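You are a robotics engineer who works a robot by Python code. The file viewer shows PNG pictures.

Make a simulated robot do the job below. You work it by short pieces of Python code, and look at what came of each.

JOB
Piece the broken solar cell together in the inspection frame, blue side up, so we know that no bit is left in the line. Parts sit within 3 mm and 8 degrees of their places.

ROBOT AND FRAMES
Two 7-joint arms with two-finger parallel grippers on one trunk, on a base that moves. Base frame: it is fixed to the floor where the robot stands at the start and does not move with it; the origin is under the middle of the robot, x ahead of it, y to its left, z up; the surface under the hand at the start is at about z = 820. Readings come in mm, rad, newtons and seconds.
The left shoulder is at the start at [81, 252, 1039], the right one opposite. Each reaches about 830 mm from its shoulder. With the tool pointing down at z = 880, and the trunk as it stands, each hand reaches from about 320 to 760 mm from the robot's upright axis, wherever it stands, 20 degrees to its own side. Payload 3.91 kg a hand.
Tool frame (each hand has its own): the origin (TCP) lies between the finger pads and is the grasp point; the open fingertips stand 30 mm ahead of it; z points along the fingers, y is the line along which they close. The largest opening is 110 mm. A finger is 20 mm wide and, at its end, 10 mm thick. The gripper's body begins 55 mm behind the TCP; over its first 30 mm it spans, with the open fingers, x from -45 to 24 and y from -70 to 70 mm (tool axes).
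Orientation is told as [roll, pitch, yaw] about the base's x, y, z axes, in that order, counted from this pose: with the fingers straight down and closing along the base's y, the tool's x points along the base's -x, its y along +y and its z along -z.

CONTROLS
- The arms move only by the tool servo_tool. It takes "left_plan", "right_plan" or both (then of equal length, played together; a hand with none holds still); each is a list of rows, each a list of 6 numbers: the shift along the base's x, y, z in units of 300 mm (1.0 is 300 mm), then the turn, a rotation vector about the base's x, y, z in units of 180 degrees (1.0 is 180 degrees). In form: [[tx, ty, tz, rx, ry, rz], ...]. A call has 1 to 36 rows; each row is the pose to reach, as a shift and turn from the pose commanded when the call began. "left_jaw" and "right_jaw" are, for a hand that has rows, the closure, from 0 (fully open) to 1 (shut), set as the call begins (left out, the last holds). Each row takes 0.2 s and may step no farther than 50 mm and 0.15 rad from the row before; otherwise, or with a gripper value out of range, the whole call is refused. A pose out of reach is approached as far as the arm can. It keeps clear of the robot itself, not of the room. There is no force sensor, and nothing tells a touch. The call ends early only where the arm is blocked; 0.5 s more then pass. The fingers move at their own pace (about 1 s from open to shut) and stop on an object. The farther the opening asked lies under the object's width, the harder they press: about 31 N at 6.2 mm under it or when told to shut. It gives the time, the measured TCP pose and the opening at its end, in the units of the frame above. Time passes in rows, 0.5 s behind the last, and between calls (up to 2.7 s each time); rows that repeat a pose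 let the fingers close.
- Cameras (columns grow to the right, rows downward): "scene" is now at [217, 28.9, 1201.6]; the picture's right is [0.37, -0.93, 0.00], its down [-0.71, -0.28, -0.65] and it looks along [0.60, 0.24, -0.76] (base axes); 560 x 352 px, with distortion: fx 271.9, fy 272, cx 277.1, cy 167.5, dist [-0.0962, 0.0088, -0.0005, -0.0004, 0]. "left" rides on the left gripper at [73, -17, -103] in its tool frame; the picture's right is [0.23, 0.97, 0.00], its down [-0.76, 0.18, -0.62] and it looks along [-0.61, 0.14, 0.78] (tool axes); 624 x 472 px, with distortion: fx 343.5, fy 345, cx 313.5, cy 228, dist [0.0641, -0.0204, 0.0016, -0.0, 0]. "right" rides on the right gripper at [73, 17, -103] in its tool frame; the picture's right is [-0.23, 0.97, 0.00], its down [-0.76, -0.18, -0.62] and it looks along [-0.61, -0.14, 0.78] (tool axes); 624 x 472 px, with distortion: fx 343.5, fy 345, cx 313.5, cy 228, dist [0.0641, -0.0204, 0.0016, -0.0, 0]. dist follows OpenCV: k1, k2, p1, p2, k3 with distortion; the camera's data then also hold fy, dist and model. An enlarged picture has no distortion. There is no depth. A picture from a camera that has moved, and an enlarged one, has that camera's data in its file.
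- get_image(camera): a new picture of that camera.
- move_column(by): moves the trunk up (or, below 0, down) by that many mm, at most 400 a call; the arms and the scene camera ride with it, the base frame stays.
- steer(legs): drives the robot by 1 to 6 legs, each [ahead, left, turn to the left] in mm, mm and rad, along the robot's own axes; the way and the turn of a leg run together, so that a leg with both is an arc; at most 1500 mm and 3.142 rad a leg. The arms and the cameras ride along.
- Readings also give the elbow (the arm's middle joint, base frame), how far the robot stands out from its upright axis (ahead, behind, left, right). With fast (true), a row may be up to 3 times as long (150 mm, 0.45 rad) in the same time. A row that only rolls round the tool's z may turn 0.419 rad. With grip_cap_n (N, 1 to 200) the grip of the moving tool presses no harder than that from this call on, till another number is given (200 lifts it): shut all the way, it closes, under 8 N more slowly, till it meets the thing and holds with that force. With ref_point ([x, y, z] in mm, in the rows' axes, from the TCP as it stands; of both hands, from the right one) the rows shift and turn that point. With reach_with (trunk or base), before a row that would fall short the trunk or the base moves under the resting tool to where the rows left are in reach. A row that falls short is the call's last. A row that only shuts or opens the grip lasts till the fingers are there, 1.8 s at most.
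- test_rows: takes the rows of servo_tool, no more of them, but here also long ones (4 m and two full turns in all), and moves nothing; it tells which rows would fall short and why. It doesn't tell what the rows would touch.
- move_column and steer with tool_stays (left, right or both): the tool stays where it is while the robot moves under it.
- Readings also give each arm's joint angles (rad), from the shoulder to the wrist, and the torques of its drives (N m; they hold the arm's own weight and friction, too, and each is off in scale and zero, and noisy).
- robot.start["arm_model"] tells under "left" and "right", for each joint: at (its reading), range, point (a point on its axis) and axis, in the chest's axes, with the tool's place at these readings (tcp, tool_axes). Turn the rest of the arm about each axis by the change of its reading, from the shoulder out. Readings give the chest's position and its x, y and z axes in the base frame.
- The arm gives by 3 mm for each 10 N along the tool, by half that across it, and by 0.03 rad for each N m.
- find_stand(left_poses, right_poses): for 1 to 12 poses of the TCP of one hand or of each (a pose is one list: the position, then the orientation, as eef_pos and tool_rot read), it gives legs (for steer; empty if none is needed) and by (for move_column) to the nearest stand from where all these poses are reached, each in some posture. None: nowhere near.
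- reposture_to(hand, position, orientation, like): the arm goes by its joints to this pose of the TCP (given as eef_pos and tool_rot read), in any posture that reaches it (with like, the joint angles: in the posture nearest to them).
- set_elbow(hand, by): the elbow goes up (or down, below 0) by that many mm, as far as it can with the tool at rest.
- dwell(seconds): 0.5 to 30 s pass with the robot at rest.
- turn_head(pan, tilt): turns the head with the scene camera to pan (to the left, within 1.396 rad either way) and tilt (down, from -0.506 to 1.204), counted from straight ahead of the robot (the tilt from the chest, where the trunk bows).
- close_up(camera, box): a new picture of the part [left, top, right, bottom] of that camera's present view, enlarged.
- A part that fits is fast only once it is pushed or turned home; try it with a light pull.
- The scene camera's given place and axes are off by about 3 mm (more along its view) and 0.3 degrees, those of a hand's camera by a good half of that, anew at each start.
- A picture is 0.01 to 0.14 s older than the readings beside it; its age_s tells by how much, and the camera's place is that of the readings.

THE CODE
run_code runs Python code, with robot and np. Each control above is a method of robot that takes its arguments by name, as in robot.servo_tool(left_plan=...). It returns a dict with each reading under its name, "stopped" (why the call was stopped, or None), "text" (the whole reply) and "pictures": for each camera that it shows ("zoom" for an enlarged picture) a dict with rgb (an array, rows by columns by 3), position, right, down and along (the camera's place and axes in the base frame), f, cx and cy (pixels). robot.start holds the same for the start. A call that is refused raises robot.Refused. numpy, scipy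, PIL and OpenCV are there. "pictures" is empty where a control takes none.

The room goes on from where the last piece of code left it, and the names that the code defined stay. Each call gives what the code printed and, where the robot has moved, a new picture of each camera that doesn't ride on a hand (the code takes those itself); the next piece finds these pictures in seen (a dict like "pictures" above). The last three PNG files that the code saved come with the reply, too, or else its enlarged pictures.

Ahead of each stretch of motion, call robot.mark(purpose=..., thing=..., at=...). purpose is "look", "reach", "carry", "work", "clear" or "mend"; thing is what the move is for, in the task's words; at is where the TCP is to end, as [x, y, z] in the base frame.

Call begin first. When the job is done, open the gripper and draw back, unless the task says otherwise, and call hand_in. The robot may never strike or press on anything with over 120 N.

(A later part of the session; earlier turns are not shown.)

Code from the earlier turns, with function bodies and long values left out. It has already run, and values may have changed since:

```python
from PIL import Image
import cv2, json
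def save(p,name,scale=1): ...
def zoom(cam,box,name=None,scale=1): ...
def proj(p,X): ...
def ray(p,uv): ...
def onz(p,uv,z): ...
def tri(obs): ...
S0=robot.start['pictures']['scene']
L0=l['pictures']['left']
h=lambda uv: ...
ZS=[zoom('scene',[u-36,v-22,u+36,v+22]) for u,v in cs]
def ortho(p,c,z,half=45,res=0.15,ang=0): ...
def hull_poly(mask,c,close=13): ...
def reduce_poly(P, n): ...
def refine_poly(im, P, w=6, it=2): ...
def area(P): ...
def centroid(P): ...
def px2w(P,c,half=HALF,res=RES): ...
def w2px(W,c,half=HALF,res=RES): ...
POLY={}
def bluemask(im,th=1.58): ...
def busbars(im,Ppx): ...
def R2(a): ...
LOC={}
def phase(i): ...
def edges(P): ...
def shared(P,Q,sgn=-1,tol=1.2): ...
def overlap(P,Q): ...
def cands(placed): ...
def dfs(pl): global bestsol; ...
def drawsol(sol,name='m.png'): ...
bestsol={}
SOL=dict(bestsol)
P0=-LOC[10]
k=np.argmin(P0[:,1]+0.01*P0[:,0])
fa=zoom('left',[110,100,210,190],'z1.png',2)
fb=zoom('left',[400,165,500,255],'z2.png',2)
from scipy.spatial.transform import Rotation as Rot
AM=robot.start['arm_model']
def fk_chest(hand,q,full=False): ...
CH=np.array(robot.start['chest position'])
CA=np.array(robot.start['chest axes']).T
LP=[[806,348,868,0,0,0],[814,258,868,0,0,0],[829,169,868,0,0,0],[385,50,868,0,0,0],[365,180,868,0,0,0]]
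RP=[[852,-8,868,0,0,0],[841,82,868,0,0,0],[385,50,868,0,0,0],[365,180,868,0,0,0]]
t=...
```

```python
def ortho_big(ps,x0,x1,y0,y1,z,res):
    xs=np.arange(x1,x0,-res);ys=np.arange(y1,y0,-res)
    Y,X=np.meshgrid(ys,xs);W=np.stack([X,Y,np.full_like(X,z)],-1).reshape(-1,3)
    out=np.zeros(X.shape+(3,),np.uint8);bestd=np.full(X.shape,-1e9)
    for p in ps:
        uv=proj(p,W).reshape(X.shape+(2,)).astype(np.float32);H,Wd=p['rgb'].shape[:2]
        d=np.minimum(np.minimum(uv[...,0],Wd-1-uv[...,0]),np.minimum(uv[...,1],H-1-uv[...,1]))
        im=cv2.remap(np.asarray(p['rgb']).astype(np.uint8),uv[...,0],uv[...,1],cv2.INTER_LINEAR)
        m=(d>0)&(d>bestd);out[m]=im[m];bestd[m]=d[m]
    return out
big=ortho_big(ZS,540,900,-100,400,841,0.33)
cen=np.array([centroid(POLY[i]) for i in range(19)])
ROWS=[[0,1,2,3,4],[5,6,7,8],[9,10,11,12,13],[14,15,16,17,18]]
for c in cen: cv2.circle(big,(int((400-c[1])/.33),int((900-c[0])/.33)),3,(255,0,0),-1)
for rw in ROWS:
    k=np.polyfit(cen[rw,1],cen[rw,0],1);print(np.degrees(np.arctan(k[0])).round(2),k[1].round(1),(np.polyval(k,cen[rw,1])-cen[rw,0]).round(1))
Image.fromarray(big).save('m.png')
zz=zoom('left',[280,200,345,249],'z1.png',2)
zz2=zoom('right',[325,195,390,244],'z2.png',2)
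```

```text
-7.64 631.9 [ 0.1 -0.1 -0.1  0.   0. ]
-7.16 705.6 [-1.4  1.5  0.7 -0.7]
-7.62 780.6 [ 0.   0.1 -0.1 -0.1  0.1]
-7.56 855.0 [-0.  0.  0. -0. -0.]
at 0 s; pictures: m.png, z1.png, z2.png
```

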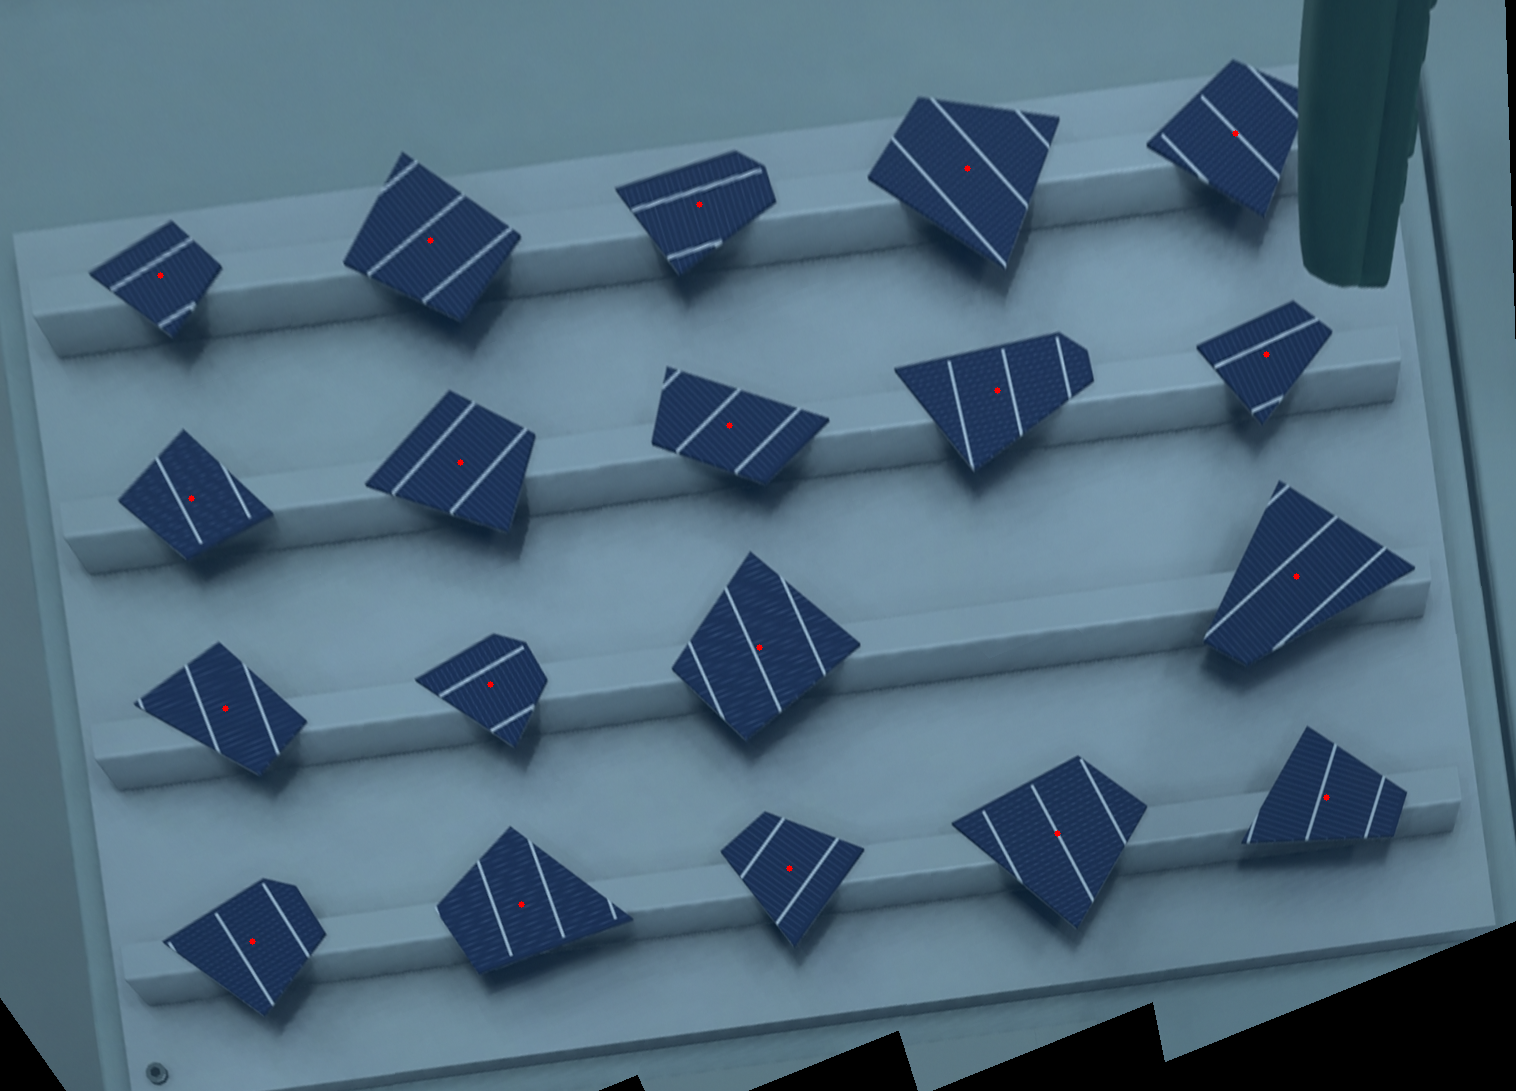

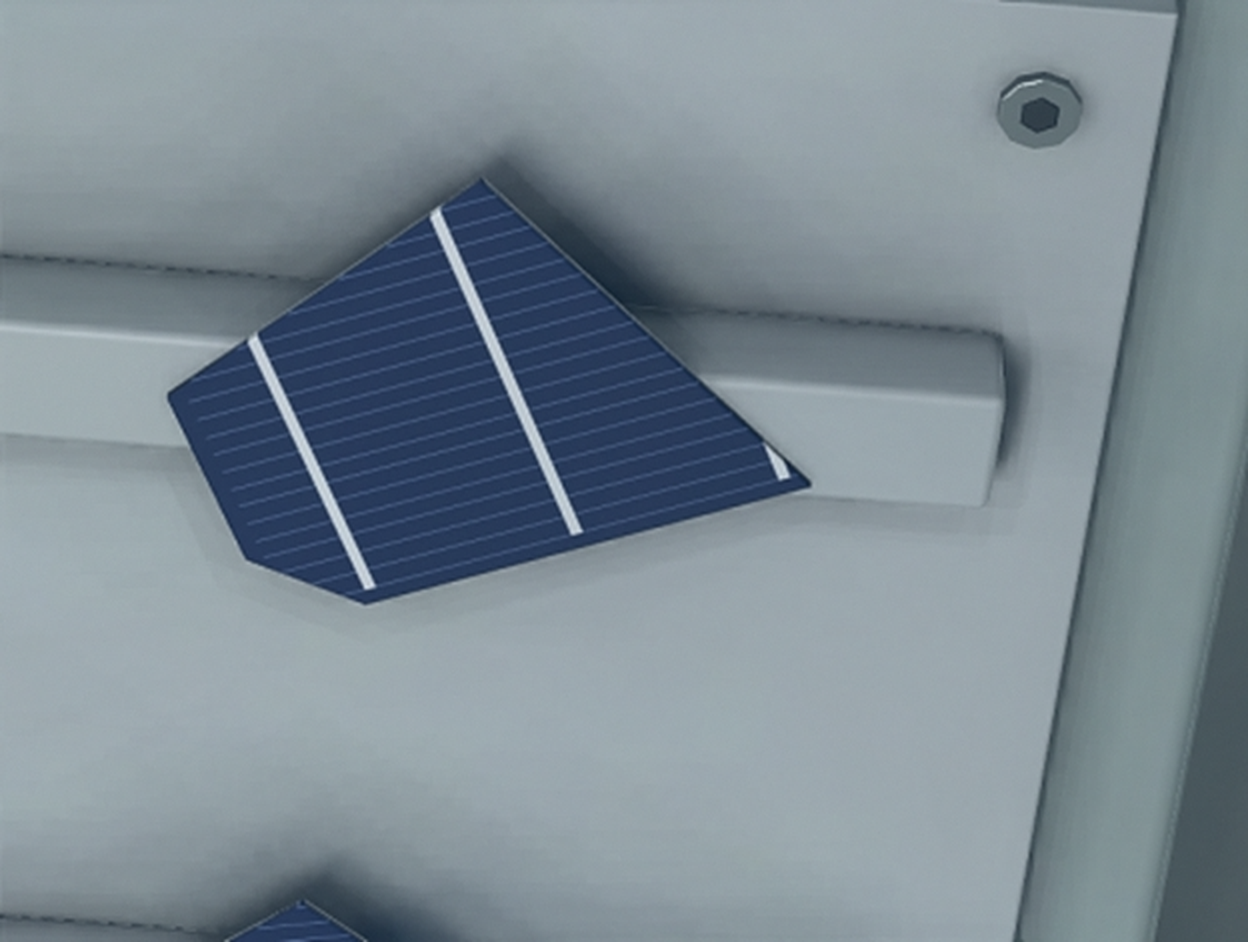

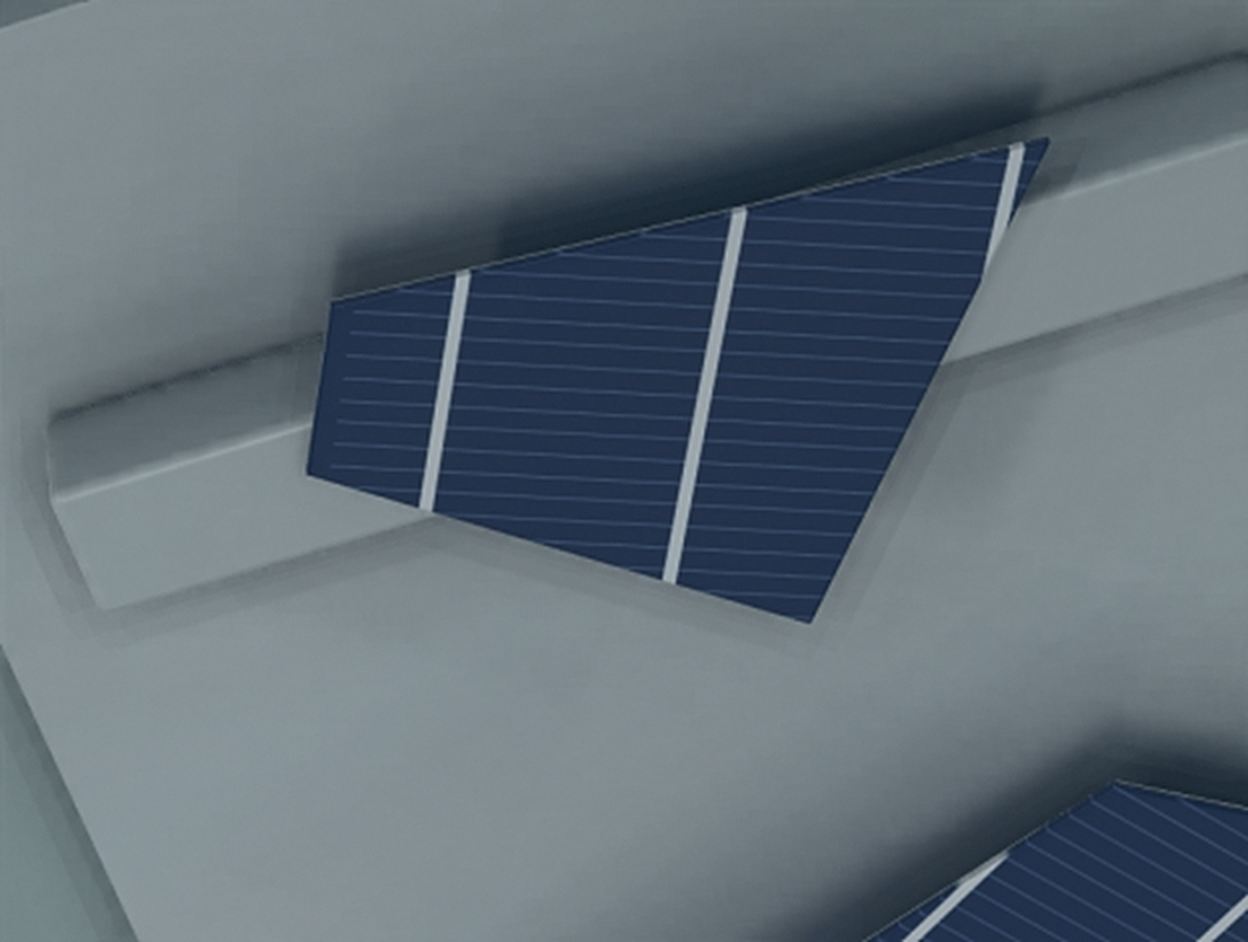

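```python
TA=np.radians(7.6);RN=np.array([np.cos(TA),np.sin(TA)]);RT=np.array([-np.sin(TA),np.cos(TA)])
rowof={i:k for k,rw in enumerate(ROWS) for i in rw}
railoff=[np.median(cen[rw]@RN) for rw in ROWS];print(np.round(railoff,1),(cen[ROWS[1]]@RN).round(1))
def clipx(P,lo,hi):
    def cl(P,s,v):
        out=[]
        for a,b in edges(P):
            ia,ib=s*(a[0]-v)>=0,s*(b[0]-v)>=0
            if ia: out.append(a)
            if ia!=ib: out.append(a+(b-a)*(v-a[0])/(b[0]-a[0]))
        return np.array(out)
    return cl(cl(P,1,lo),-1,hi)
def grasp_opts(W,roff):
    out=[];c=centroid(W)
    for e,(a,b) in enumerate(edges(W)):
        L=np.linalg.norm(b-a);t=(b-a)/L;n=np.array([-t[1],t[0]])
        Q=np.stack([(W-a)@t,(W-a)@n],1);cq=centroid(Q)
        for s in np.arange(-4,L+4.01,0.5):
            lo,hi=max(0,s-10),min(L,s+10)
            if hi-lo<8: continue
            K=clipx(Q,s-10,s+10);k=np.argmax(K[:,1]);xv,w=K[k]
            isv=abs(xv-s)<9.99
            m=min(xv-lo,hi-xv)
            ang=0
            if not isv:
                sg=np.sign(xv-s);K2=clipx(Q,s-10+(sg<0)*.5,s+10-(sg>0)*.5);ang=np.degrees(np.arctan((w-K2[:,1].max())/.5))
            cl=1e9
            for y0,y1 in((0,-14),(w,w+14)):
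                d=np.array([(a+t*x+n*y)@RN-roff for x in(s-10,s+10) for y in(y0,y1)])
                cl=min(cl,(np.abs(d).min() if (d>0).all() or (d<0).all() else 0)-6)
            out.append(dict(e=e,s=s,w=w,isv=isv,m=m,ang=ang,cl=cl,com=cq[0]-xv,lo=lo-s,hi=hi-s,xv=xv-s,c=a+t*s+n*w/2,n=n,beta=np.degrees(np.arcsin(np.clip(n@RT*np.sign(n@RN),-1,1)))))
    return out
fmt=lambda g:' '.join(f"{k}={g[k]:.1f}" for k in('e','s','w','m','ang','cl','com','xv','beta'))
for i in range(19):
    o=grasp_opts(POLY[i],railoff[rowof[i]])
    print('shard',i)
    for e in range(len(POLY[i])):
        oe=[g for g in o if g['e']==e]
        v=[g for g in oe if g['isv'] and g['m']>0.5]
        if v:
            g=max(v,key=lambda g:min(g['m'],g['cl']*1.5));print('   V',fmt(g))
        v=[g for g in oe if not g['isv'] and g['ang']<20 and g['m']>-0.5 and g['cl']>-3]
        if v:
            g=max(v,key=lambda g:min(g['cl'],3)-.05*abs(g['com']));print('   W',fmt(g))
```

```text
[626.3 699.9 773.7 847.7] [703.4 699.8 699.9 699.9]
shard 0
   V e=1.0 s=-2.0 w=44.1 m=0.5 ang=0.0 cl=6.0 com=9.0 xv=2.5 beta=-20.7
   V e=2.0 s=18.0 w=38.6 m=4.2 ang=0.0 cl=2.5 com=-9.9 xv=5.8 beta=24.4
   V e=3.0 s=27.0 w=40.9 m=8.2 ang=0.0 cl=1.9 com=-0.7 xv=-1.8 beta=-43.3
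shard 1
   V e=0.0 s=36.0 w=45.1 m=4.4 ang=0.0 cl=2.6 com=2.1 xv=-5.6 beta=-44.5
   W e=0.0 s=40.5 w=45.1 m=0.0 ang=18.8 cl=0.3 com=2.0 xv=-10.0 beta=-44.5
   V e=3.0 s=26.0 w=42.5 m=9.8 ang=0.0 cl=7.3 com=-4.9 xv=-0.2 beta=11.5
shard 2
   V e=0.0 s=18.5 w=38.3 m=2.3 ang=0.0 cl=1.3 com=10.2 xv=-7.7 beta=-28.1
   W e=1.0 s=5.5 w=38.2 m=0.0 ang=11.9 cl=3.0 com=-9.0 xv=10.0 beta=34.2
   V e=2.0 s=21.5 w=38.4 m=2.3 ang=0.0 cl=-4.9 com=-10.2 xv=7.7 beta=-59.3
   V e=3.0 s=16.5 w=38.3 m=4.0 ang=0.0 cl=-0.1 com=9.2 xv=-6.0 beta=46.1
   W e=3.0 s=21.0 w=38.2 m=0.0 ang=11.9 cl=-3.0 com=8.7 xv=-10.0 beta=46.1
shard 3
   W e=0.0 s=17.5 w=45.5 m=0.0 ang=3.1 cl=3.0 com=11.2 xv=-10.0 beta=-43.6
   V e=1.0 s=26.0 w=50.0 m=9.0 ang=0.0 cl=6.1 com=-9.1 xv=1.0 beta=20.5
   V e=2.0 s=38.0 w=45.8 m=0.8 ang=0.0 cl=-1.6 com=-17.3 xv=9.2 beta=-46.7
   W e=2.0 s=32.5 w=45.5 m=0.0 ang=3.1 cl=2.2 com=-12.6 xv=10.0 beta=-46.7
   V e=3.0 s=17.0 w=53.6 m=1.2 ang=0.0 cl=0.9 com=15.4 xv=-8.8 beta=52.1
shard 4
   V e=0.0 s=30.0 w=44.3 m=3.2 ang=0.0 cl=2.7 com=-15.4 xv=6.5 beta=-41.2
   V e=1.0 s=14.5 w=42.8 m=6.8 ang=0.0 cl=-1.1 com=-0.2 xv=3.2 beta=52.9
   V e=2.0 s=24.0 w=37.7 m=9.5 ang=0.0 cl=6.2 com=5.5 xv=-0.5 beta=-5.1
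shard 5
   V e=1.0 s=15.0 w=43.4 m=9.9 ang=0.0 cl=7.9 com=-3.6 xv=-0.1 beta=28.4
   W e=1.0 s=4.0 w=43.2 m=0.0 ang=11.8 cl=3.3 com=-2.7 xv=10.0 beta=28.4
   V e=2.0 s=6.0 w=32.1 m=0.8 ang=0.0 cl=-6.0 com=12.6 xv=9.2 beta=-36.2
   W e=2.0 s=35.5 w=29.6 m=0.0 ang=13.3 cl=-0.1 com=2.3 xv=-10.0 beta=-36.2
   W e=3.0 s=10.0 w=44.3 m=0.0 ang=11.8 cl=0.5 com=8.5 xv=-10.0 beta=40.2
shard 6
   W e=1.0 s=11.0 w=32.0 m=0.0 ang=17.9 cl=3.2 com=6.4 xv=-10.0 beta=-22.8
   V e=2.0 s=8.0 w=35.7 m=5.3 ang=0.0 cl=3.6 com=-3.6 xv=4.7 beta=22.6
   V e=3.0 s=25.0 w=30.8 m=9.3 ang=0.0 cl=-0.9 com=-1.9 xv=-0.7 beta=-40.7
   V e=4.0 s=12.0 w=39.7 m=2.2 ang=0.0 cl=-3.1 com=10.4 xv=-7.8 beta=55.4
shard 7
   V e=0.0 s=19.0 w=48.4 m=0.5 ang=0.0 cl=-2.7 com=15.5 xv=-9.5 beta=-47.5
   W e=0.0 s=26.5 w=48.0 m=0.0 ang=2.9 cl=2.8 com=8.5 xv=-10.0 beta=-47.5
   V e=1.0 s=14.0 w=47.9 m=1.0 ang=0.0 cl=-3.4 com=19.7 xv=-9.0 beta=48.4
   W e=1.0 s=23.0 w=45.4 m=0.0 ang=17.0 cl=1.5 com=11.7 xv=-10.0 beta=48.4
   W e=2.0 s=16.0 w=48.1 m=0.0 ang=2.9 cl=1.5 com=-9.0 xv=10.0 beta=-50.5
   V e=3.0 s=32.0 w=47.2 m=2.0 ang=0.0 cl=1.1 com=-17.5 xv=8.0 beta=31.4
   W e=3.0 s=14.0 w=42.3 m=0.0 ang=17.0 cl=3.2 com=-1.5 xv=10.0 beta=31.4
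shard 8
   V e=0.0 s=44.5 w=58.4 m=7.3 ang=0.0 cl=6.0 com=-14.9 xv=2.2 beta=-40.1
   W e=0.0 s=28.0 w=57.6 m=0.0 ang=5.1 cl=3.1 com=-6.2 xv=10.0 beta=-40.1
   V e=1.0 s=16.0 w=53.6 m=0.7 ang=0.0 cl=-4.1 com=19.5 xv=-9.3 beta=57.0
   W e=2.0 s=18.0 w=57.9 m=0.0 ang=5.1 cl=8.3 com=9.9 xv=-10.0 beta=-35.1
   V e=3.0 s=35.0 w=47.7 m=5.9 ang=0.0 cl=3.7 com=-10.4 xv=4.1 beta=21.8
shard 9
   W e=1.0 s=12.0 w=40.1 m=0.0 ang=19.3 cl=3.0 com=13.0 xv=-10.0 beta=39.6
   V e=2.0 s=-2.0 w=32.3 m=1.8 ang=0.0 cl=-6.0 com=16.8 xv=3.8 beta=-47.1
   W e=2.0 s=18.0 w=32.0 m=0.0 ang=3.6 cl=-2.6 com=10.6 xv=-10.0 beta=-47.1
   V e=3.0 s=16.0 w=38.5 m=7.0 ang=0.0 cl=4.6 com=-8.4 xv=3.0 beta=20.4
   W e=3.0 s=0.5 w=35.6 m=0.0 ang=19.3 cl=4.4 com=0.2 xv=10.0 beta=20.4
shard 10
   W e=0.0 s=15.5 w=38.1 m=0.0 ang=9.8 cl=3.0 com=-7.3 xv=10.0 beta=-34.6
   V e=1.0 s=15.0 w=45.4 m=3.4 ang=0.0 cl=2.1 com=-6.2 xv=6.6 beta=40.4
   V e=2.0 s=23.5 w=38.7 m=4.4 ang=0.0 cl=3.0 com=10.6 xv=-5.6 beta=-24.8
   W e=2.0 s=38.5 w=36.9 m=0.0 ang=9.8 cl=3.8 com=0.0 xv=-10.0 beta=-24.8
shard 11
   V e=0.0 s=24.0 w=26.7 m=0.6 ang=0.0 cl=-2.0 com=16.7 xv=-9.4 beta=-25.3
   W e=0.0 s=32.5 w=26.6 m=0.0 ang=0.6 cl=1.7 com=8.8 xv=-10.0 beta=-25.3
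   V e=1.0 s=-2.0 w=56.9 m=1.9 ang=0.0 cl=-6.0 com=9.1 xv=8.1 beta=70.8
   W e=2.0 s=21.5 w=26.6 m=0.0 ang=0.6 cl=1.5 com=-8.5 xv=10.0 beta=-25.9
   V e=3.0 s=-2.0 w=50.2 m=3.0 ang=0.0 cl=7.7 com=1.5 xv=5.0 beta=36.1
shard 12
   V e=1.0 s=5.5 w=53.3 m=0.8 ang=0.0 cl=0.6 com=7.4 xv=4.7 beta=-40.2
   V e=2.0 s=37.0 w=38.3 m=9.9 ang=0.0 cl=6.7 com=-13.4 xv=0.1 beta=4.8
   V e=3.0 s=30.5 w=53.9 m=4.4 ang=0.0 cl=-0.4 com=-8.3 xv=5.6 beta=-58.2
shard 13
   W e=0.0 s=12.0 w=38.0 m=0.0 ang=10.8 cl=0.2 com=10.9 xv=-10.0 beta=-45.1
   V e=1.0 s=19.5 w=32.6 m=3.1 ang=0.0 cl=1.9 com=-10.7 xv=6.9 beta=17.4
   V e=2.0 s=20.0 w=37.7 m=3.1 ang=0.0 cl=-3.8 com=-8.9 xv=6.9 beta=-55.9
   V e=3.0 s=15.0 w=33.4 m=1.3 ang=0.0 cl=-1.3 com=12.4 xv=-8.7 beta=44.8
shard 14
   V e=1.0 s=13.5 w=32.6 m=3.4 ang=0.0 cl=2.1 com=-7.3 xv=6.6 beta=24.8
   V e=2.0 s=21.5 w=30.7 m=0.7 ang=0.0 cl=-2.2 com=8.0 xv=-9.3 beta=-43.5
   W e=2.0 s=22.5 w=30.7 m=0.0 ang=6.3 cl=-2.0 com=7.7 xv=-10.0 beta=-43.5
shard 15
   V e=0.0 s=34.0 w=41.6 m=0.7 ang=0.0 cl=-2.8 com=-19.5 xv=9.3 beta=-42.6
   W e=0.0 s=25.5 w=40.3 m=0.0 ang=9.9 cl=1.9 com=-11.7 xv=10.0 beta=-42.6
   V e=1.0 s=15.0 w=47.9 m=0.7 ang=0.0 cl=-4.2 com=15.7 xv=-9.3 beta=54.1
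   W e=1.0 s=20.5 w=47.3 m=0.0 ang=7.5 cl=-0.4 com=10.9 xv=-10.0 beta=54.1
   V e=2.0 s=11.5 w=41.9 m=0.8 ang=0.0 cl=-1.5 com=20.8 xv=-9.2 beta=-32.7
   W e=2.0 s=27.5 w=39.2 m=0.0 ang=9.9 cl=3.1 com=5.7 xv=-10.0 beta=-32.7
   V e=3.0 s=24.0 w=48.2 m=0.5 ang=0.0 cl=-3.5 com=-18.3 xv=9.5 beta=46.6
   W e=3.0 s=15.0 w=47.1 m=0.0 ang=7.5 cl=2.8 com=-9.9 xv=10.0 beta=46.6
shard 16
   V e=1.0 s=7.0 w=44.7 m=2.8 ang=0.0 cl=2.1 com=4.9 xv=1.3 beta=-35.5
   V e=2.0 s=26.0 w=33.4 m=6.2 ang=0.0 cl=4.1 com=-13.1 xv=3.8 beta=9.8
   W e=2.0 s=6.5 w=28.9 m=0.0 ang=18.8 cl=5.6 com=0.2 xv=10.0 beta=9.8
   V e=3.0 s=23.5 w=44.1 m=8.7 ang=0.0 cl=-3.7 com=-3.2 xv=1.3 beta=-59.8
   W e=4.0 s=16.5 w=33.1 m=0.0 ang=18.8 cl=3.1 com=12.3 xv=-10.0 beta=28.6
shard 17
   V e=0.0 s=11.5 w=51.7 m=9.9 ang=0.0 cl=7.3 com=16.7 xv=-0.1 beta=-15.6
   W e=1.0 s=11.5 w=52.1 m=0.0 ang=12.0 cl=3.0 com=-10.3 xv=10.0 beta=49.9
   V e=2.0 s=38.5 w=51.8 m=5.4 ang=0.0 cl=3.4 com=-16.6 xv=4.6 beta=-40.3
   V e=3.0 s=21.0 w=53.1 m=0.5 ang=0.0 cl=-5.2 com=14.7 xv=-9.5 beta=62.0
   W e=3.0 s=24.5 w=52.5 m=0.0 ang=12.0 cl=-2.6 com=11.7 xv=-10.0 beta=62.0
shard 18
   W e=0.0 s=22.0 w=41.4 m=0.0 ang=6.2 cl=3.1 com=5.3 xv=-10.0 beta=-31.6
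   V e=1.0 s=19.5 w=44.3 m=0.9 ang=0.0 cl=0.7 com=-12.3 xv=9.1 beta=36.6
   V e=2.0 s=32.0 w=42.5 m=2.9 ang=0.0 cl=1.6 com=-14.9 xv=7.1 beta=-37.8
   W e=2.0 s=24.5 w=42.0 m=0.0 ang=6.2 cl=3.0 com=-10.3 xv=10.0 beta=-37.8
   V e=3.0 s=-2.0 w=45.4 m=0.6 ang=0.0 cl=-6.0 com=14.7 xv=9.4 beta=61.4
at 0 s; pictures: none, as the robot has not moved
```

```python
T0=np.diag([-1.,1,-1])
def toolR(rpy): return Rot.from_euler('xyz',rpy).as_matrix()@T0
def rodr(a,t):
    K=np.array([[0,-a[2],a[1]],[a[2],0,-a[0]],[-a[1],a[0],0]]);return np.eye(3)+np.sin(t)*K+(1-np.cos(t))*K@K
_M={h_:(np.array(AM[h_]['point']),np.array(AM[h_]['axis'])/np.linalg.norm(AM[h_]['axis'],axis=1,keepdims=True),np.array(AM[h_]['at']),np.array(AM[h_]['tcp']),np.array(AM[h_]['tool_axes']).T) for h_ in AM}
def fk(hand,q):
    pp,aa,at,tcp,ta=_M[hand];R=np.eye(3);t=np.zeros(3);pts=np.zeros((7,3));axs=np.zeros((7,3))
    for k in range(7):
        pts[k]=R@pp[k]+t;axs[k]=R@aa[k];Rk=rodr(aa[k],q[k]-at[k]);t=R@(pp[k]-Rk@pp[k])+t;R=R@Rk
    return R@tcp+t,R@ta,pts,axs
LIM=np.array(AM['left']['range'])
def ik(hand,Pw,Rw,q0,ch=None,ca=None,it=60,center=0.0):
    ch=CH if ch is None else ch;ca=CA if ca is None else ca
    P=ca.T@(Pw-ch);R=ca.T@Rw;q=np.array(q0,float)
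    for n in range(it):
        p,r,pts,axs=fk(hand,q)
        e=np.r_[(P-p)/300,Rot.from_matrix(R@r.T).as_rotvec()]
        J=np.vstack([np.cross(axs,p-pts).T/300,axs.T])
        Ji=J.T@np.linalg.inv(J@J.T+1e-4*np.eye(6));dq=Ji@e
        if center and n<it-8:
            g=1/(q-LIM[:,0]+.05)**2-1/(LIM[:,1]-q+.05)**2;g[6]=0;g[3]=0
            d=(np.eye(7)-Ji@J)@g*center;dq+=d*min(1,.1/(np.abs(d).max()+1e-9))
        q=np.clip(q+dq*min(1,.4/(np.abs(dq).max()+1e-9)),LIM[:,0],LIM[:,1])
        if not center and np.linalg.norm(e)<1e-4: break
    p,r,pts,axs=fk(hand,q)
    return q,np.linalg.norm(P-p)+200*np.linalg.norm(Rot.from_matrix(R@r.T).as_rotvec()),ca@pts[3]+ch
rng=np.random.default_rng(0)
for P in ([365,180,868],[385,55,868],[445,125,868],[520,70,868],[600,227,868],[633,-38,868],[680,240,868],[300,200,868]):
    res=[]
    for k in range(25):
        q,e,el=ik('left',np.array(P,float),toolR([0,0,-1.2]),rng.uniform(LIM[:,0],LIM[:,1]),center=.05,it=70)
        if e<1 and not any(np.abs(q-r[0]).max()<.4 for r in res): res.append((q,el))
    print(P)
    for q,el in res: print('   ',q.round(2),el.round(0),np.minimum(q-LIM[:,0],LIM[:,1]-q).min().round(2))
```

```text
[365, 180, 868]
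    [ 2.26  0.86 -1.61  2.38 -1.49  1.55 -2.82] [ 319.  485. 1063.] 0.13
    [-0.53  2.33  1.16  2.38  1.73 -1.3   0.29] [ 311.  474. 1136.] 0.13
    [ 2.25  0.86 -1.6   2.38  1.64 -1.56  0.32] [ 319.  485. 1060.] 0.13
[385, 55, 868]
    [ 2.28  0.43 -1.63  2.13  1.66 -1.5   0.5 ] [ 394.  363. 1076.] 0.38
[445, 125, 868]
    [ 2.29  0.63 -1.66  2.04 -1.48  1.51 -2.93] [ 366.  423. 1074.] 0.07
    [ 2.26  0.63 -1.63  2.04  1.65 -1.53  0.21] [ 367.  423. 1067.] 0.47
    [-0.78  2.52  1.4   2.04 -1.45  1.45 -2.94] [ 364.  421. 1092.] 0.04
    [-0.87  2.51  1.5   2.04  1.65 -1.53  0.21] [ 366.  423. 1069.] 0.05
[520, 70, 868]
    [ 2.26  0.4  -1.64  1.67  1.66 -1.53  0.06] [ 398.  353. 1068.] 0.48
[600, 227, 868]
    [-0.84  2.51  1.4   1.45 -1.44  1.5   2.74] [ 364.  426. 1076.] 0.06
    [-0.84  2.5   1.41  1.45  1.69 -1.51 -0.4 ] [ 364.  426. 1074.] 0.06
    [ 2.23  0.64 -1.62  1.45  1.63 -1.57 -0.4 ] [ 365.  427. 1057.] 0.44
    [ 2.27  0.64 -1.69  1.45 -1.48  1.53  2.74] [ 365.  427. 1067.] 0.26
[633, -38, 868]
    [ 2.23 -0.16 -1.66  0.68 -1.45  1.56  2.78] [ 405.  170. 1058.] 0.22
    [ 2.19 -0.16 -1.56  0.68  1.58 -1.6  -0.36] [ 405.  170. 1049.] 0.25
[680, 240, 868]
    [ 2.5  -0.35  2.35  0.93  0.9   1.29  1.59] [ 390.  158. 1125.] 0.05
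    [ 2.2   0.43 -1.59  0.93  1.6  -1.59 -0.7 ] [ 397.  362. 1051.] 0.41
    [ 1.88 -0.34  0.77  0.93  2.24  1.92  1.59] [395. 160. 970.] 0.06
    [ 2.25  0.42 -1.7   0.93 -1.45  1.54  2.44] [ 396.  361. 1063.] 0.46
[300, 200, 868]
at 0 s; pictures: none, as the robot has not moved
```

```python
CMD={h_:[np.array(robot.start[h_+'_eef_pos'],float),toolR(robot.start[h_+'_tool_rot'])] for h_ in('left','right')}
YAW={'left':0.002,'right':-0.002}
LAST=dict(robot.start)
def upd(r):
    for k,v in r.items():
        if k not in('pictures',): LAST[k]=v
    return r
def ease(n):
    # trapezoid speed, fractions at the end of each of n rows
    t=np.linspace(0,1,401);a=min(.5,2.0/n) if n>1 else .5
    v=np.minimum(1,np.minimum(t/a,(1-t)/a));s=np.cumsum(v);s/=s[-1]
    return np.interp(np.arange(1,n+1)/n,t,s)
def bez(ctrl,n=400):
    ctrl=np.array(ctrl,float);t=np.linspace(0,1,n)[:,None,None];P=np.repeat(ctrl[None],n,0)
    while P.shape[1]>1: P=P[:,:-1]*(1-t)+P[:,1:]*t
    return P[:,0]
def sample(curve,vmax=45,wmax=.14,nmin=1):
    d=np.diff(curve,axis=0);ds=np.maximum(np.linalg.norm(d[:,:3],axis=1)/vmax,np.abs(d[:,3])/wmax)+1e-9
    s=np.r_[0,np.cumsum(ds)]
    for n in range(max(nmin,int(np.ceil(s[-1]))),60):
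        f=ease(n)
        if np.diff(np.r_[0,f]).max()*s[-1]<=1.0: break
    return np.stack([np.interp(f*s[-1],s,curve[:,k]) for k in range(curve.shape[1])],1)
def rows_for(hand,poses,tilt=(0,0)):
    P0,R0_=CMD[hand];rows=[];n=len(poses)
    Rt0=R0_@toolR([0,0,YAW[hand]]).T;t0=Rot.from_matrix(Rt0).as_rotvec();t1=np.r_[tilt,0.]
    for k,p in enumerate(poses):
        Rk=Rot.from_rotvec(t0+(t1-t0)*(k+1)/n).as_matrix()@toolR([0,0,p[3]])
        rv=Rot.from_matrix(Rk@R0_.T).as_rotvec()
        rows.append([*((p[:3]-P0)/300),*(rv/np.pi)])
    return [[float(x) for x in r] for r in rows],Rk
def run(hand,poses,jaw=None,tilt=(0,0),test=False,**kw):
    rows,Rk=rows_for(hand,poses,tilt)
    a={hand+'_plan':rows}
    if test: return robot.test_rows(**a)['text']
    if jaw is not None: a[hand+'_jaw']=float(jaw)
    r=upd(robot.servo_tool(**a,**kw))
    CMD[hand]=[np.array(poses[-1][:3],float),Rk];YAW[hand]=float(poses[-1][3])
    if r['stopped']: print('STOPPED',r['stopped'],r['text'][:400])
    return r
def here(hand): return np.r_[CMD[hand][0],YAW[hand]]
tgt=np.array([265,-350,1000,np.radians(95)])
ps=sample(bez([here('right'),[380,-250,1030,np.radians(45)],tgt]))
print(len(ps),run('right',ps,test=True))
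```

```text
14 right hand would fall short: row 10, 11, 12, 13, 14 (row 10: joint 6, 7 at its end (1 is at the shoulder); short by 8.0 mm and 0.035 rad; another posture of the arm reaches the last pose; with reach_with the robot looks for a place from which the rows are in reach)
at 0 s; pictures: scene
```

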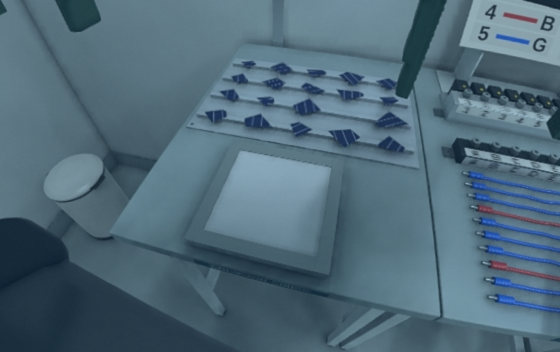

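```python
for tgt in ([280,-330,980,np.radians(65)],[290,-300,980,np.radians(60)],[270,-330,960,np.radians(55)]):
    tgt=np.array(tgt);ps=sample(bez([here('right'),[390,-230,1010,tgt[3]/2],tgt]))
    print(len(ps),run('right',ps,test=True)[:200])
```

```text
11 right hand would fall short: row 11 (row 11: joint 4, 6, 7 at its end (1 is at the shoulder); short by 10.0 mm and 0.035 rad; the last pose is in reach with the trunk moved by -50.0 mm; with reach_wit
10 right hand would fall short: row 10 (row 10: joint 4 at its end (1 is at the shoulder); short by 8.0 mm and 0.035 rad; the last pose is in reach with the trunk moved by -50.0 mm; with reach_with the r
10 right hand would fall short: row 9, 10 (row 9: joint 4 at its end (1 is at the shoulder); short by 31.0 mm and 0.087 rad; the last pose is in reach with the trunk moved by -100.0 mm; with reach_with t
at 0 s; pictures: scene
```

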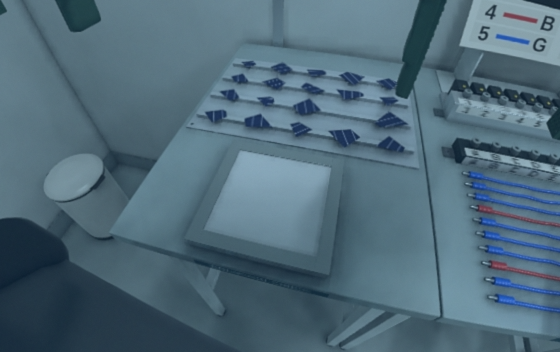

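```python
for tgt in ([285,-420,1000,np.radians(70)],[290,-420,1000,np.radians(60)]):
    tgt=np.array(tgt);ps=sample(bez([here('right'),[400,-270,1030,tgt[3]/2],tgt]))
    t=run('right',ps,test=True);print(len(ps),t[:200])
    if t.startswith('every'):
        robot.mark(purpose='look',thing='room between the base and the table; right hand out of the way',at=list(tgt[:3]))
        r=run('right',ps);print(r['text'])
        R1=robot.get_image(camera='right')['pictures']['right'];save(R1,'r.png',2)
        break
```

```text
12 right hand would fall short: row 9, 10, 11, 12 (row 9: joint 6, 7 at its end (1 is at the shoulder); short by 11.0 mm and 0.035 rad; another posture of the arm reaches the last pose; with reach_with t
12 right hand would fall short: row 10, 11, 12 (row 10: joint 6, 7 at its end (1 is at the shoulder); short by 28.0 mm and 0.07 rad; another posture of the arm reaches the last pose; with reach_with the
at 0 s; pictures: scene
```

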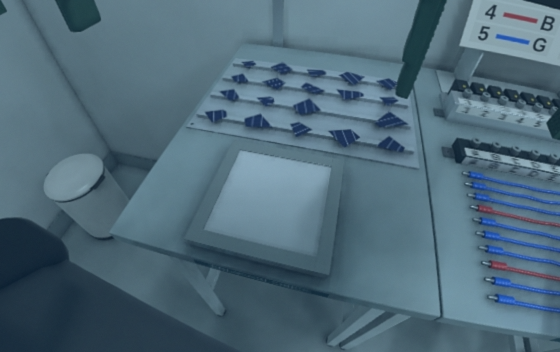

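```python
for tgt in ([265,400,1080,np.radians(-90)],[270,380,1120,np.radians(-85)]):
    tgt=np.array(tgt);ps=sample(bez([here('left'),tgt]))
    print(len(ps),run('left',ps,test=True)[:250])
for tgt in ([330,-330,1010,0],[320,-380,1000,0]):
    tgt=np.array(tgt);ps=sample(bez([here('right'),[400,-220,1030,0],tgt]))
    print(len(ps),run('right',ps,test=True)[:250])
```

```text
14 every row is in reach
13 every row is in reach
9 every row is in reach
10 every row is in reach
at 0 s; pictures: scene
```

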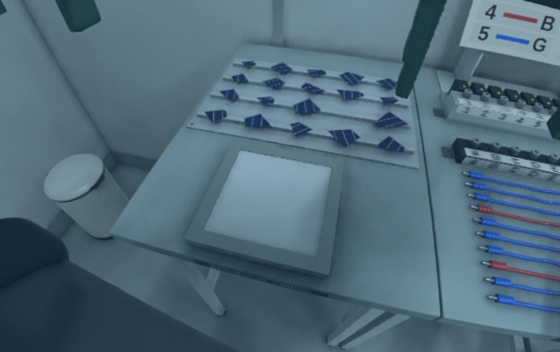

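```python
pl=sample(bez([here('left'),[265,400,1080,np.radians(-90)]]))
pr=sample(bez([here('right'),[400,-220,1030,0],[330,-340,1010,0]]),nmin=len(pl))
rl,Rl=rows_for('left',pl);rr,Rr=rows_for('right',pr)
robot.mark(purpose='look',thing='room between the base and the table',at=[265,400,1080])
r=upd(robot.servo_tool(left_plan=rl,right_plan=rr))
CMD['left']=[pl[-1][:3].copy(),Rl];YAW['left']=pl[-1][3];CMD['right']=[pr[-1][:3].copy(),Rr];YAW['right']=pr[-1][3]
print(r['text'])
L1=robot.get_image(camera='left')['pictures']['left'];save(L1,'l.png',2)
R1=robot.get_image(camera='right')['pictures']['right'];save(R1,'r.png',1)
```

```text
time: 3.3
left_eef_pos: [265.5, 400.3, 1079.9]
left_tool_rot: [-0.002, 0.002, -1.571]
left_finger_gap: 110.0
left_joint angles: [1.18, 1.794, 0.185, 2.248, 2.269, -2.016, -0.78]
left_joint torques: [3.42, 10.35, 4.25, -4.01, -0.04, 0.08, 0.05]
left_elbow: [62.2, 573.4, 1121.8]
right_eef_pos: [329.7, -340.7, 1009.0]
right_tool_rot: [0.001, -0.002, -0.001]
right_finger_gap: 109.9
right_joint angles: [2.452, 1.374, -1.262, 2.328, -1.094, 1.946, -2.082]
right_joint torques: [7.53, -2.24, 8.11, -2.84, -0.49, -0.14, 0.12]
right_elbow: [166.3, -573.5, 1076.7]
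left joints allow a turn about the tool's z of: [2.094, -4.363]
right joints allow a turn about the tool's z of: [5.061, -0.873]
trunk travel left (down, up): [-300.0, 214.0]
robot x, y, heading: [2.5, -3.0, 0.002]
stands out: [411.0, 316.0, 651.0, 642.0]
chest position: [63.7, 0.1, 1050.0]
chest axes: [[0.8325, 0.0, -0.5541], [0.0, 1.0, 0.0], [0.5541, 0.0, 0.8325]]
head pan, tilt: [0.382, 0.866]
at 3 s; pictures: scene, l.png, r.png
```

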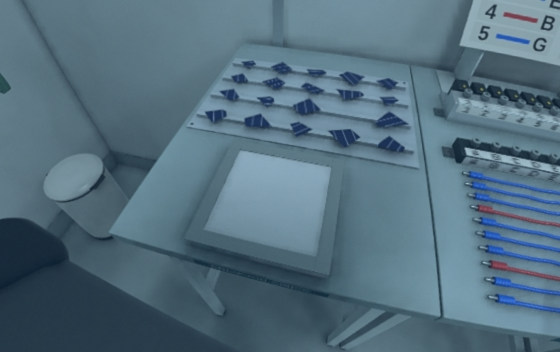

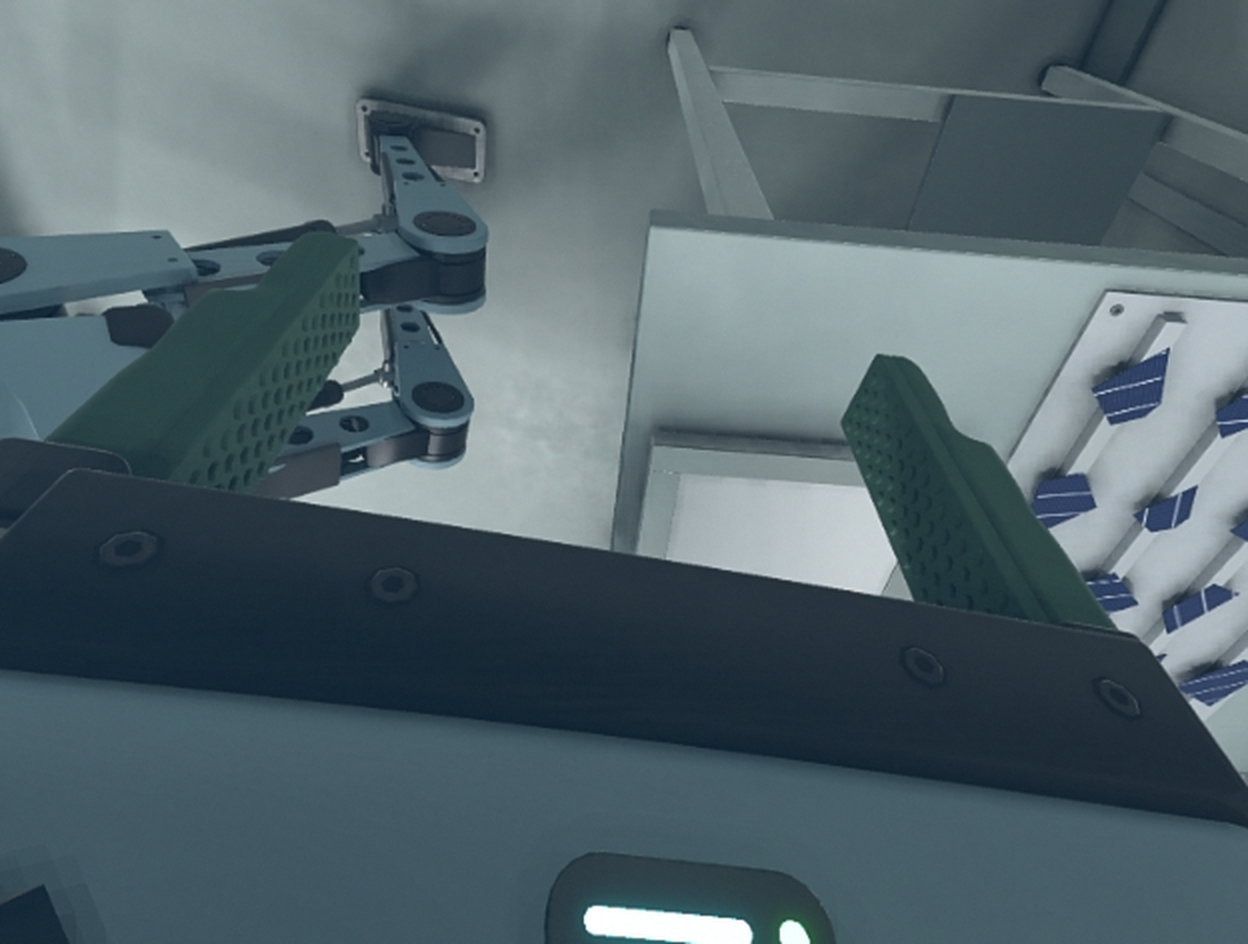

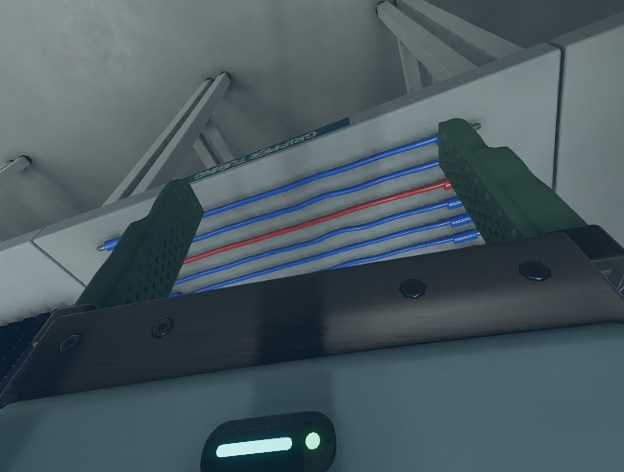

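```python
print('foot',onz(L1,[h((487,122)),h((482,183)),h((357,98)),h((360,160))],10).round(0))
for z in (250,350,450,550): print('knee',z,onz(L1,[h((488,235)),h((473,405))],z).round(0).tolist())
print('leg foot',onz(L1,[h((668,35)),h((690,30)),h((1045,75))],0).round(0))
print('table corner',onz(L1,[h((651,227)),h((612,550)),h((1247,272))],820).round(0))
print('leg top',onz(L1,[h((708,214)),h((772,219))],560).round(0))
S1=seen['scene'];print({k:v for k,v in S1.items() if k!='rgb'})
```

```text
foot [[ 96. 162.  10.]
 [ 97.  69.  10.]
 [-98. 149.  10.]
 [-96.  59.  10.]]
knee 250 [[143.0, 85.0, 250.0], [147.0, -201.0, 250.0]]
knee 350 [[154.0, 127.0, 350.0], [158.0, -129.0, 350.0]]
knee 450 [[166.0, 168.0, 450.0], [169.0, -57.0, 450.0]]
knee 550 [[177.0, 210.0, 550.0], [180.0, 16.0, 550.0]]
leg foot [[341. 336.   0.]
 [371. 349.   0.]
 [904. 408.   0.]]
table corner [[292. 346. 820.]
 [324. 103. 820.]
 [611. 392. 820.]]
leg top [[369. 278. 560.]
 [426. 287. 560.]]
{'position': array([ 217.2,   28.9, 1200.9]), 'right': array([ 0.373 , -0.9278,  0.    ]), 'down': array([-0.7062, -0.284 , -0.6486]), 'along': array([ 0.6017,  0.2419, -0.7612]), 'f': 271.9, 'cx': 277.1, 'cy': 167.5, 'fy': 272.0, 'dist': array([-0.0962,  0.0088, -0.0005, -0.0004,  0.    ]), 'model': 'radial', 'age_s': 0.016}
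at 3 s; pictures: none, as the robot has not moved
```

```python
# nominal mount from the readings
def mount_of(p,pos,rpy):
    R=toolR(rpy);return R.T@(p['position']-np.array(pos)),R.T@np.stack([p['right'],p['down'],p['along']],1)
m0=mount_of(L0,robot.start['left_eef_pos'],robot.start['left_tool_rot']);m1=mount_of(L1,LAST['left_eef_pos'],LAST['left_tool_rot'])
print(m0[0].round(2),m1[0].round(2));print(m0[1].round(4));print(m1[1].round(4))
U_,_,V_=np.linalg.svd(m0[1]+m1[1]);MR0=U_@V_;MT0=(m0[0]+m1[0])/2
def incam(p,MT,MR):
    q=dict(p);q.update(position=MT,right=MR[:,0],down=MR[:,1],along=MR[:,2]);return q
out=[]
for p,s in((fa,-1),(fb,1)):
    q=incam(p,MT0,MR0);im=cv2.resize(np.asarray(p['rgb']).astype(np.uint8),None,fx=2,fy=2,interpolation=cv2.INTER_CUBIC)
    im=np.clip(im*1.5,0,255).astype(np.uint8)
    pts=np.array([[10,55*s,0],[10,55*s,30],[-10,55*s,30],[-10,55*s,0]]);uv=(proj(q,pts)+.5)*2-.5
    cv2.polylines(im,[uv.astype(np.int32)],False,(255,0,0),1)
    uv2=(proj(q,[[10,55*s,30],[10,65*s,30]])+.5)*2-.5;cv2.polylines(im,[uv2.astype(np.int32)],False,(255,0,0),1)
    print(uv.round(1));Image.fromarray(im).save(f'f{s+1}.png')
```

```text
[  70.83  -17.96 -102.65] [  72.4   -15.72 -102.62]
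[[ 0.2265 -0.7623 -0.6063]
 [ 0.9741  0.1763  0.1422]
 [-0.0015 -0.6227  0.7824]]
[[ 2.269e-01 -7.619e-01 -6.066e-01]
 [ 9.740e-01  1.772e-01  1.417e-01]
 [-5.000e-04 -6.230e-01  7.822e-01]]
[[ 561.9  568.1]
 [ 848.9  199.4]
 [ 850.1  668.6]
 [ 591.3 1090. ]]
[[787.1 539. ]
 [540.3 109.7]
 [340.3 488.9]
 [532.1 944.6]]
at 3 s; pictures: f0.png, f2.png
```

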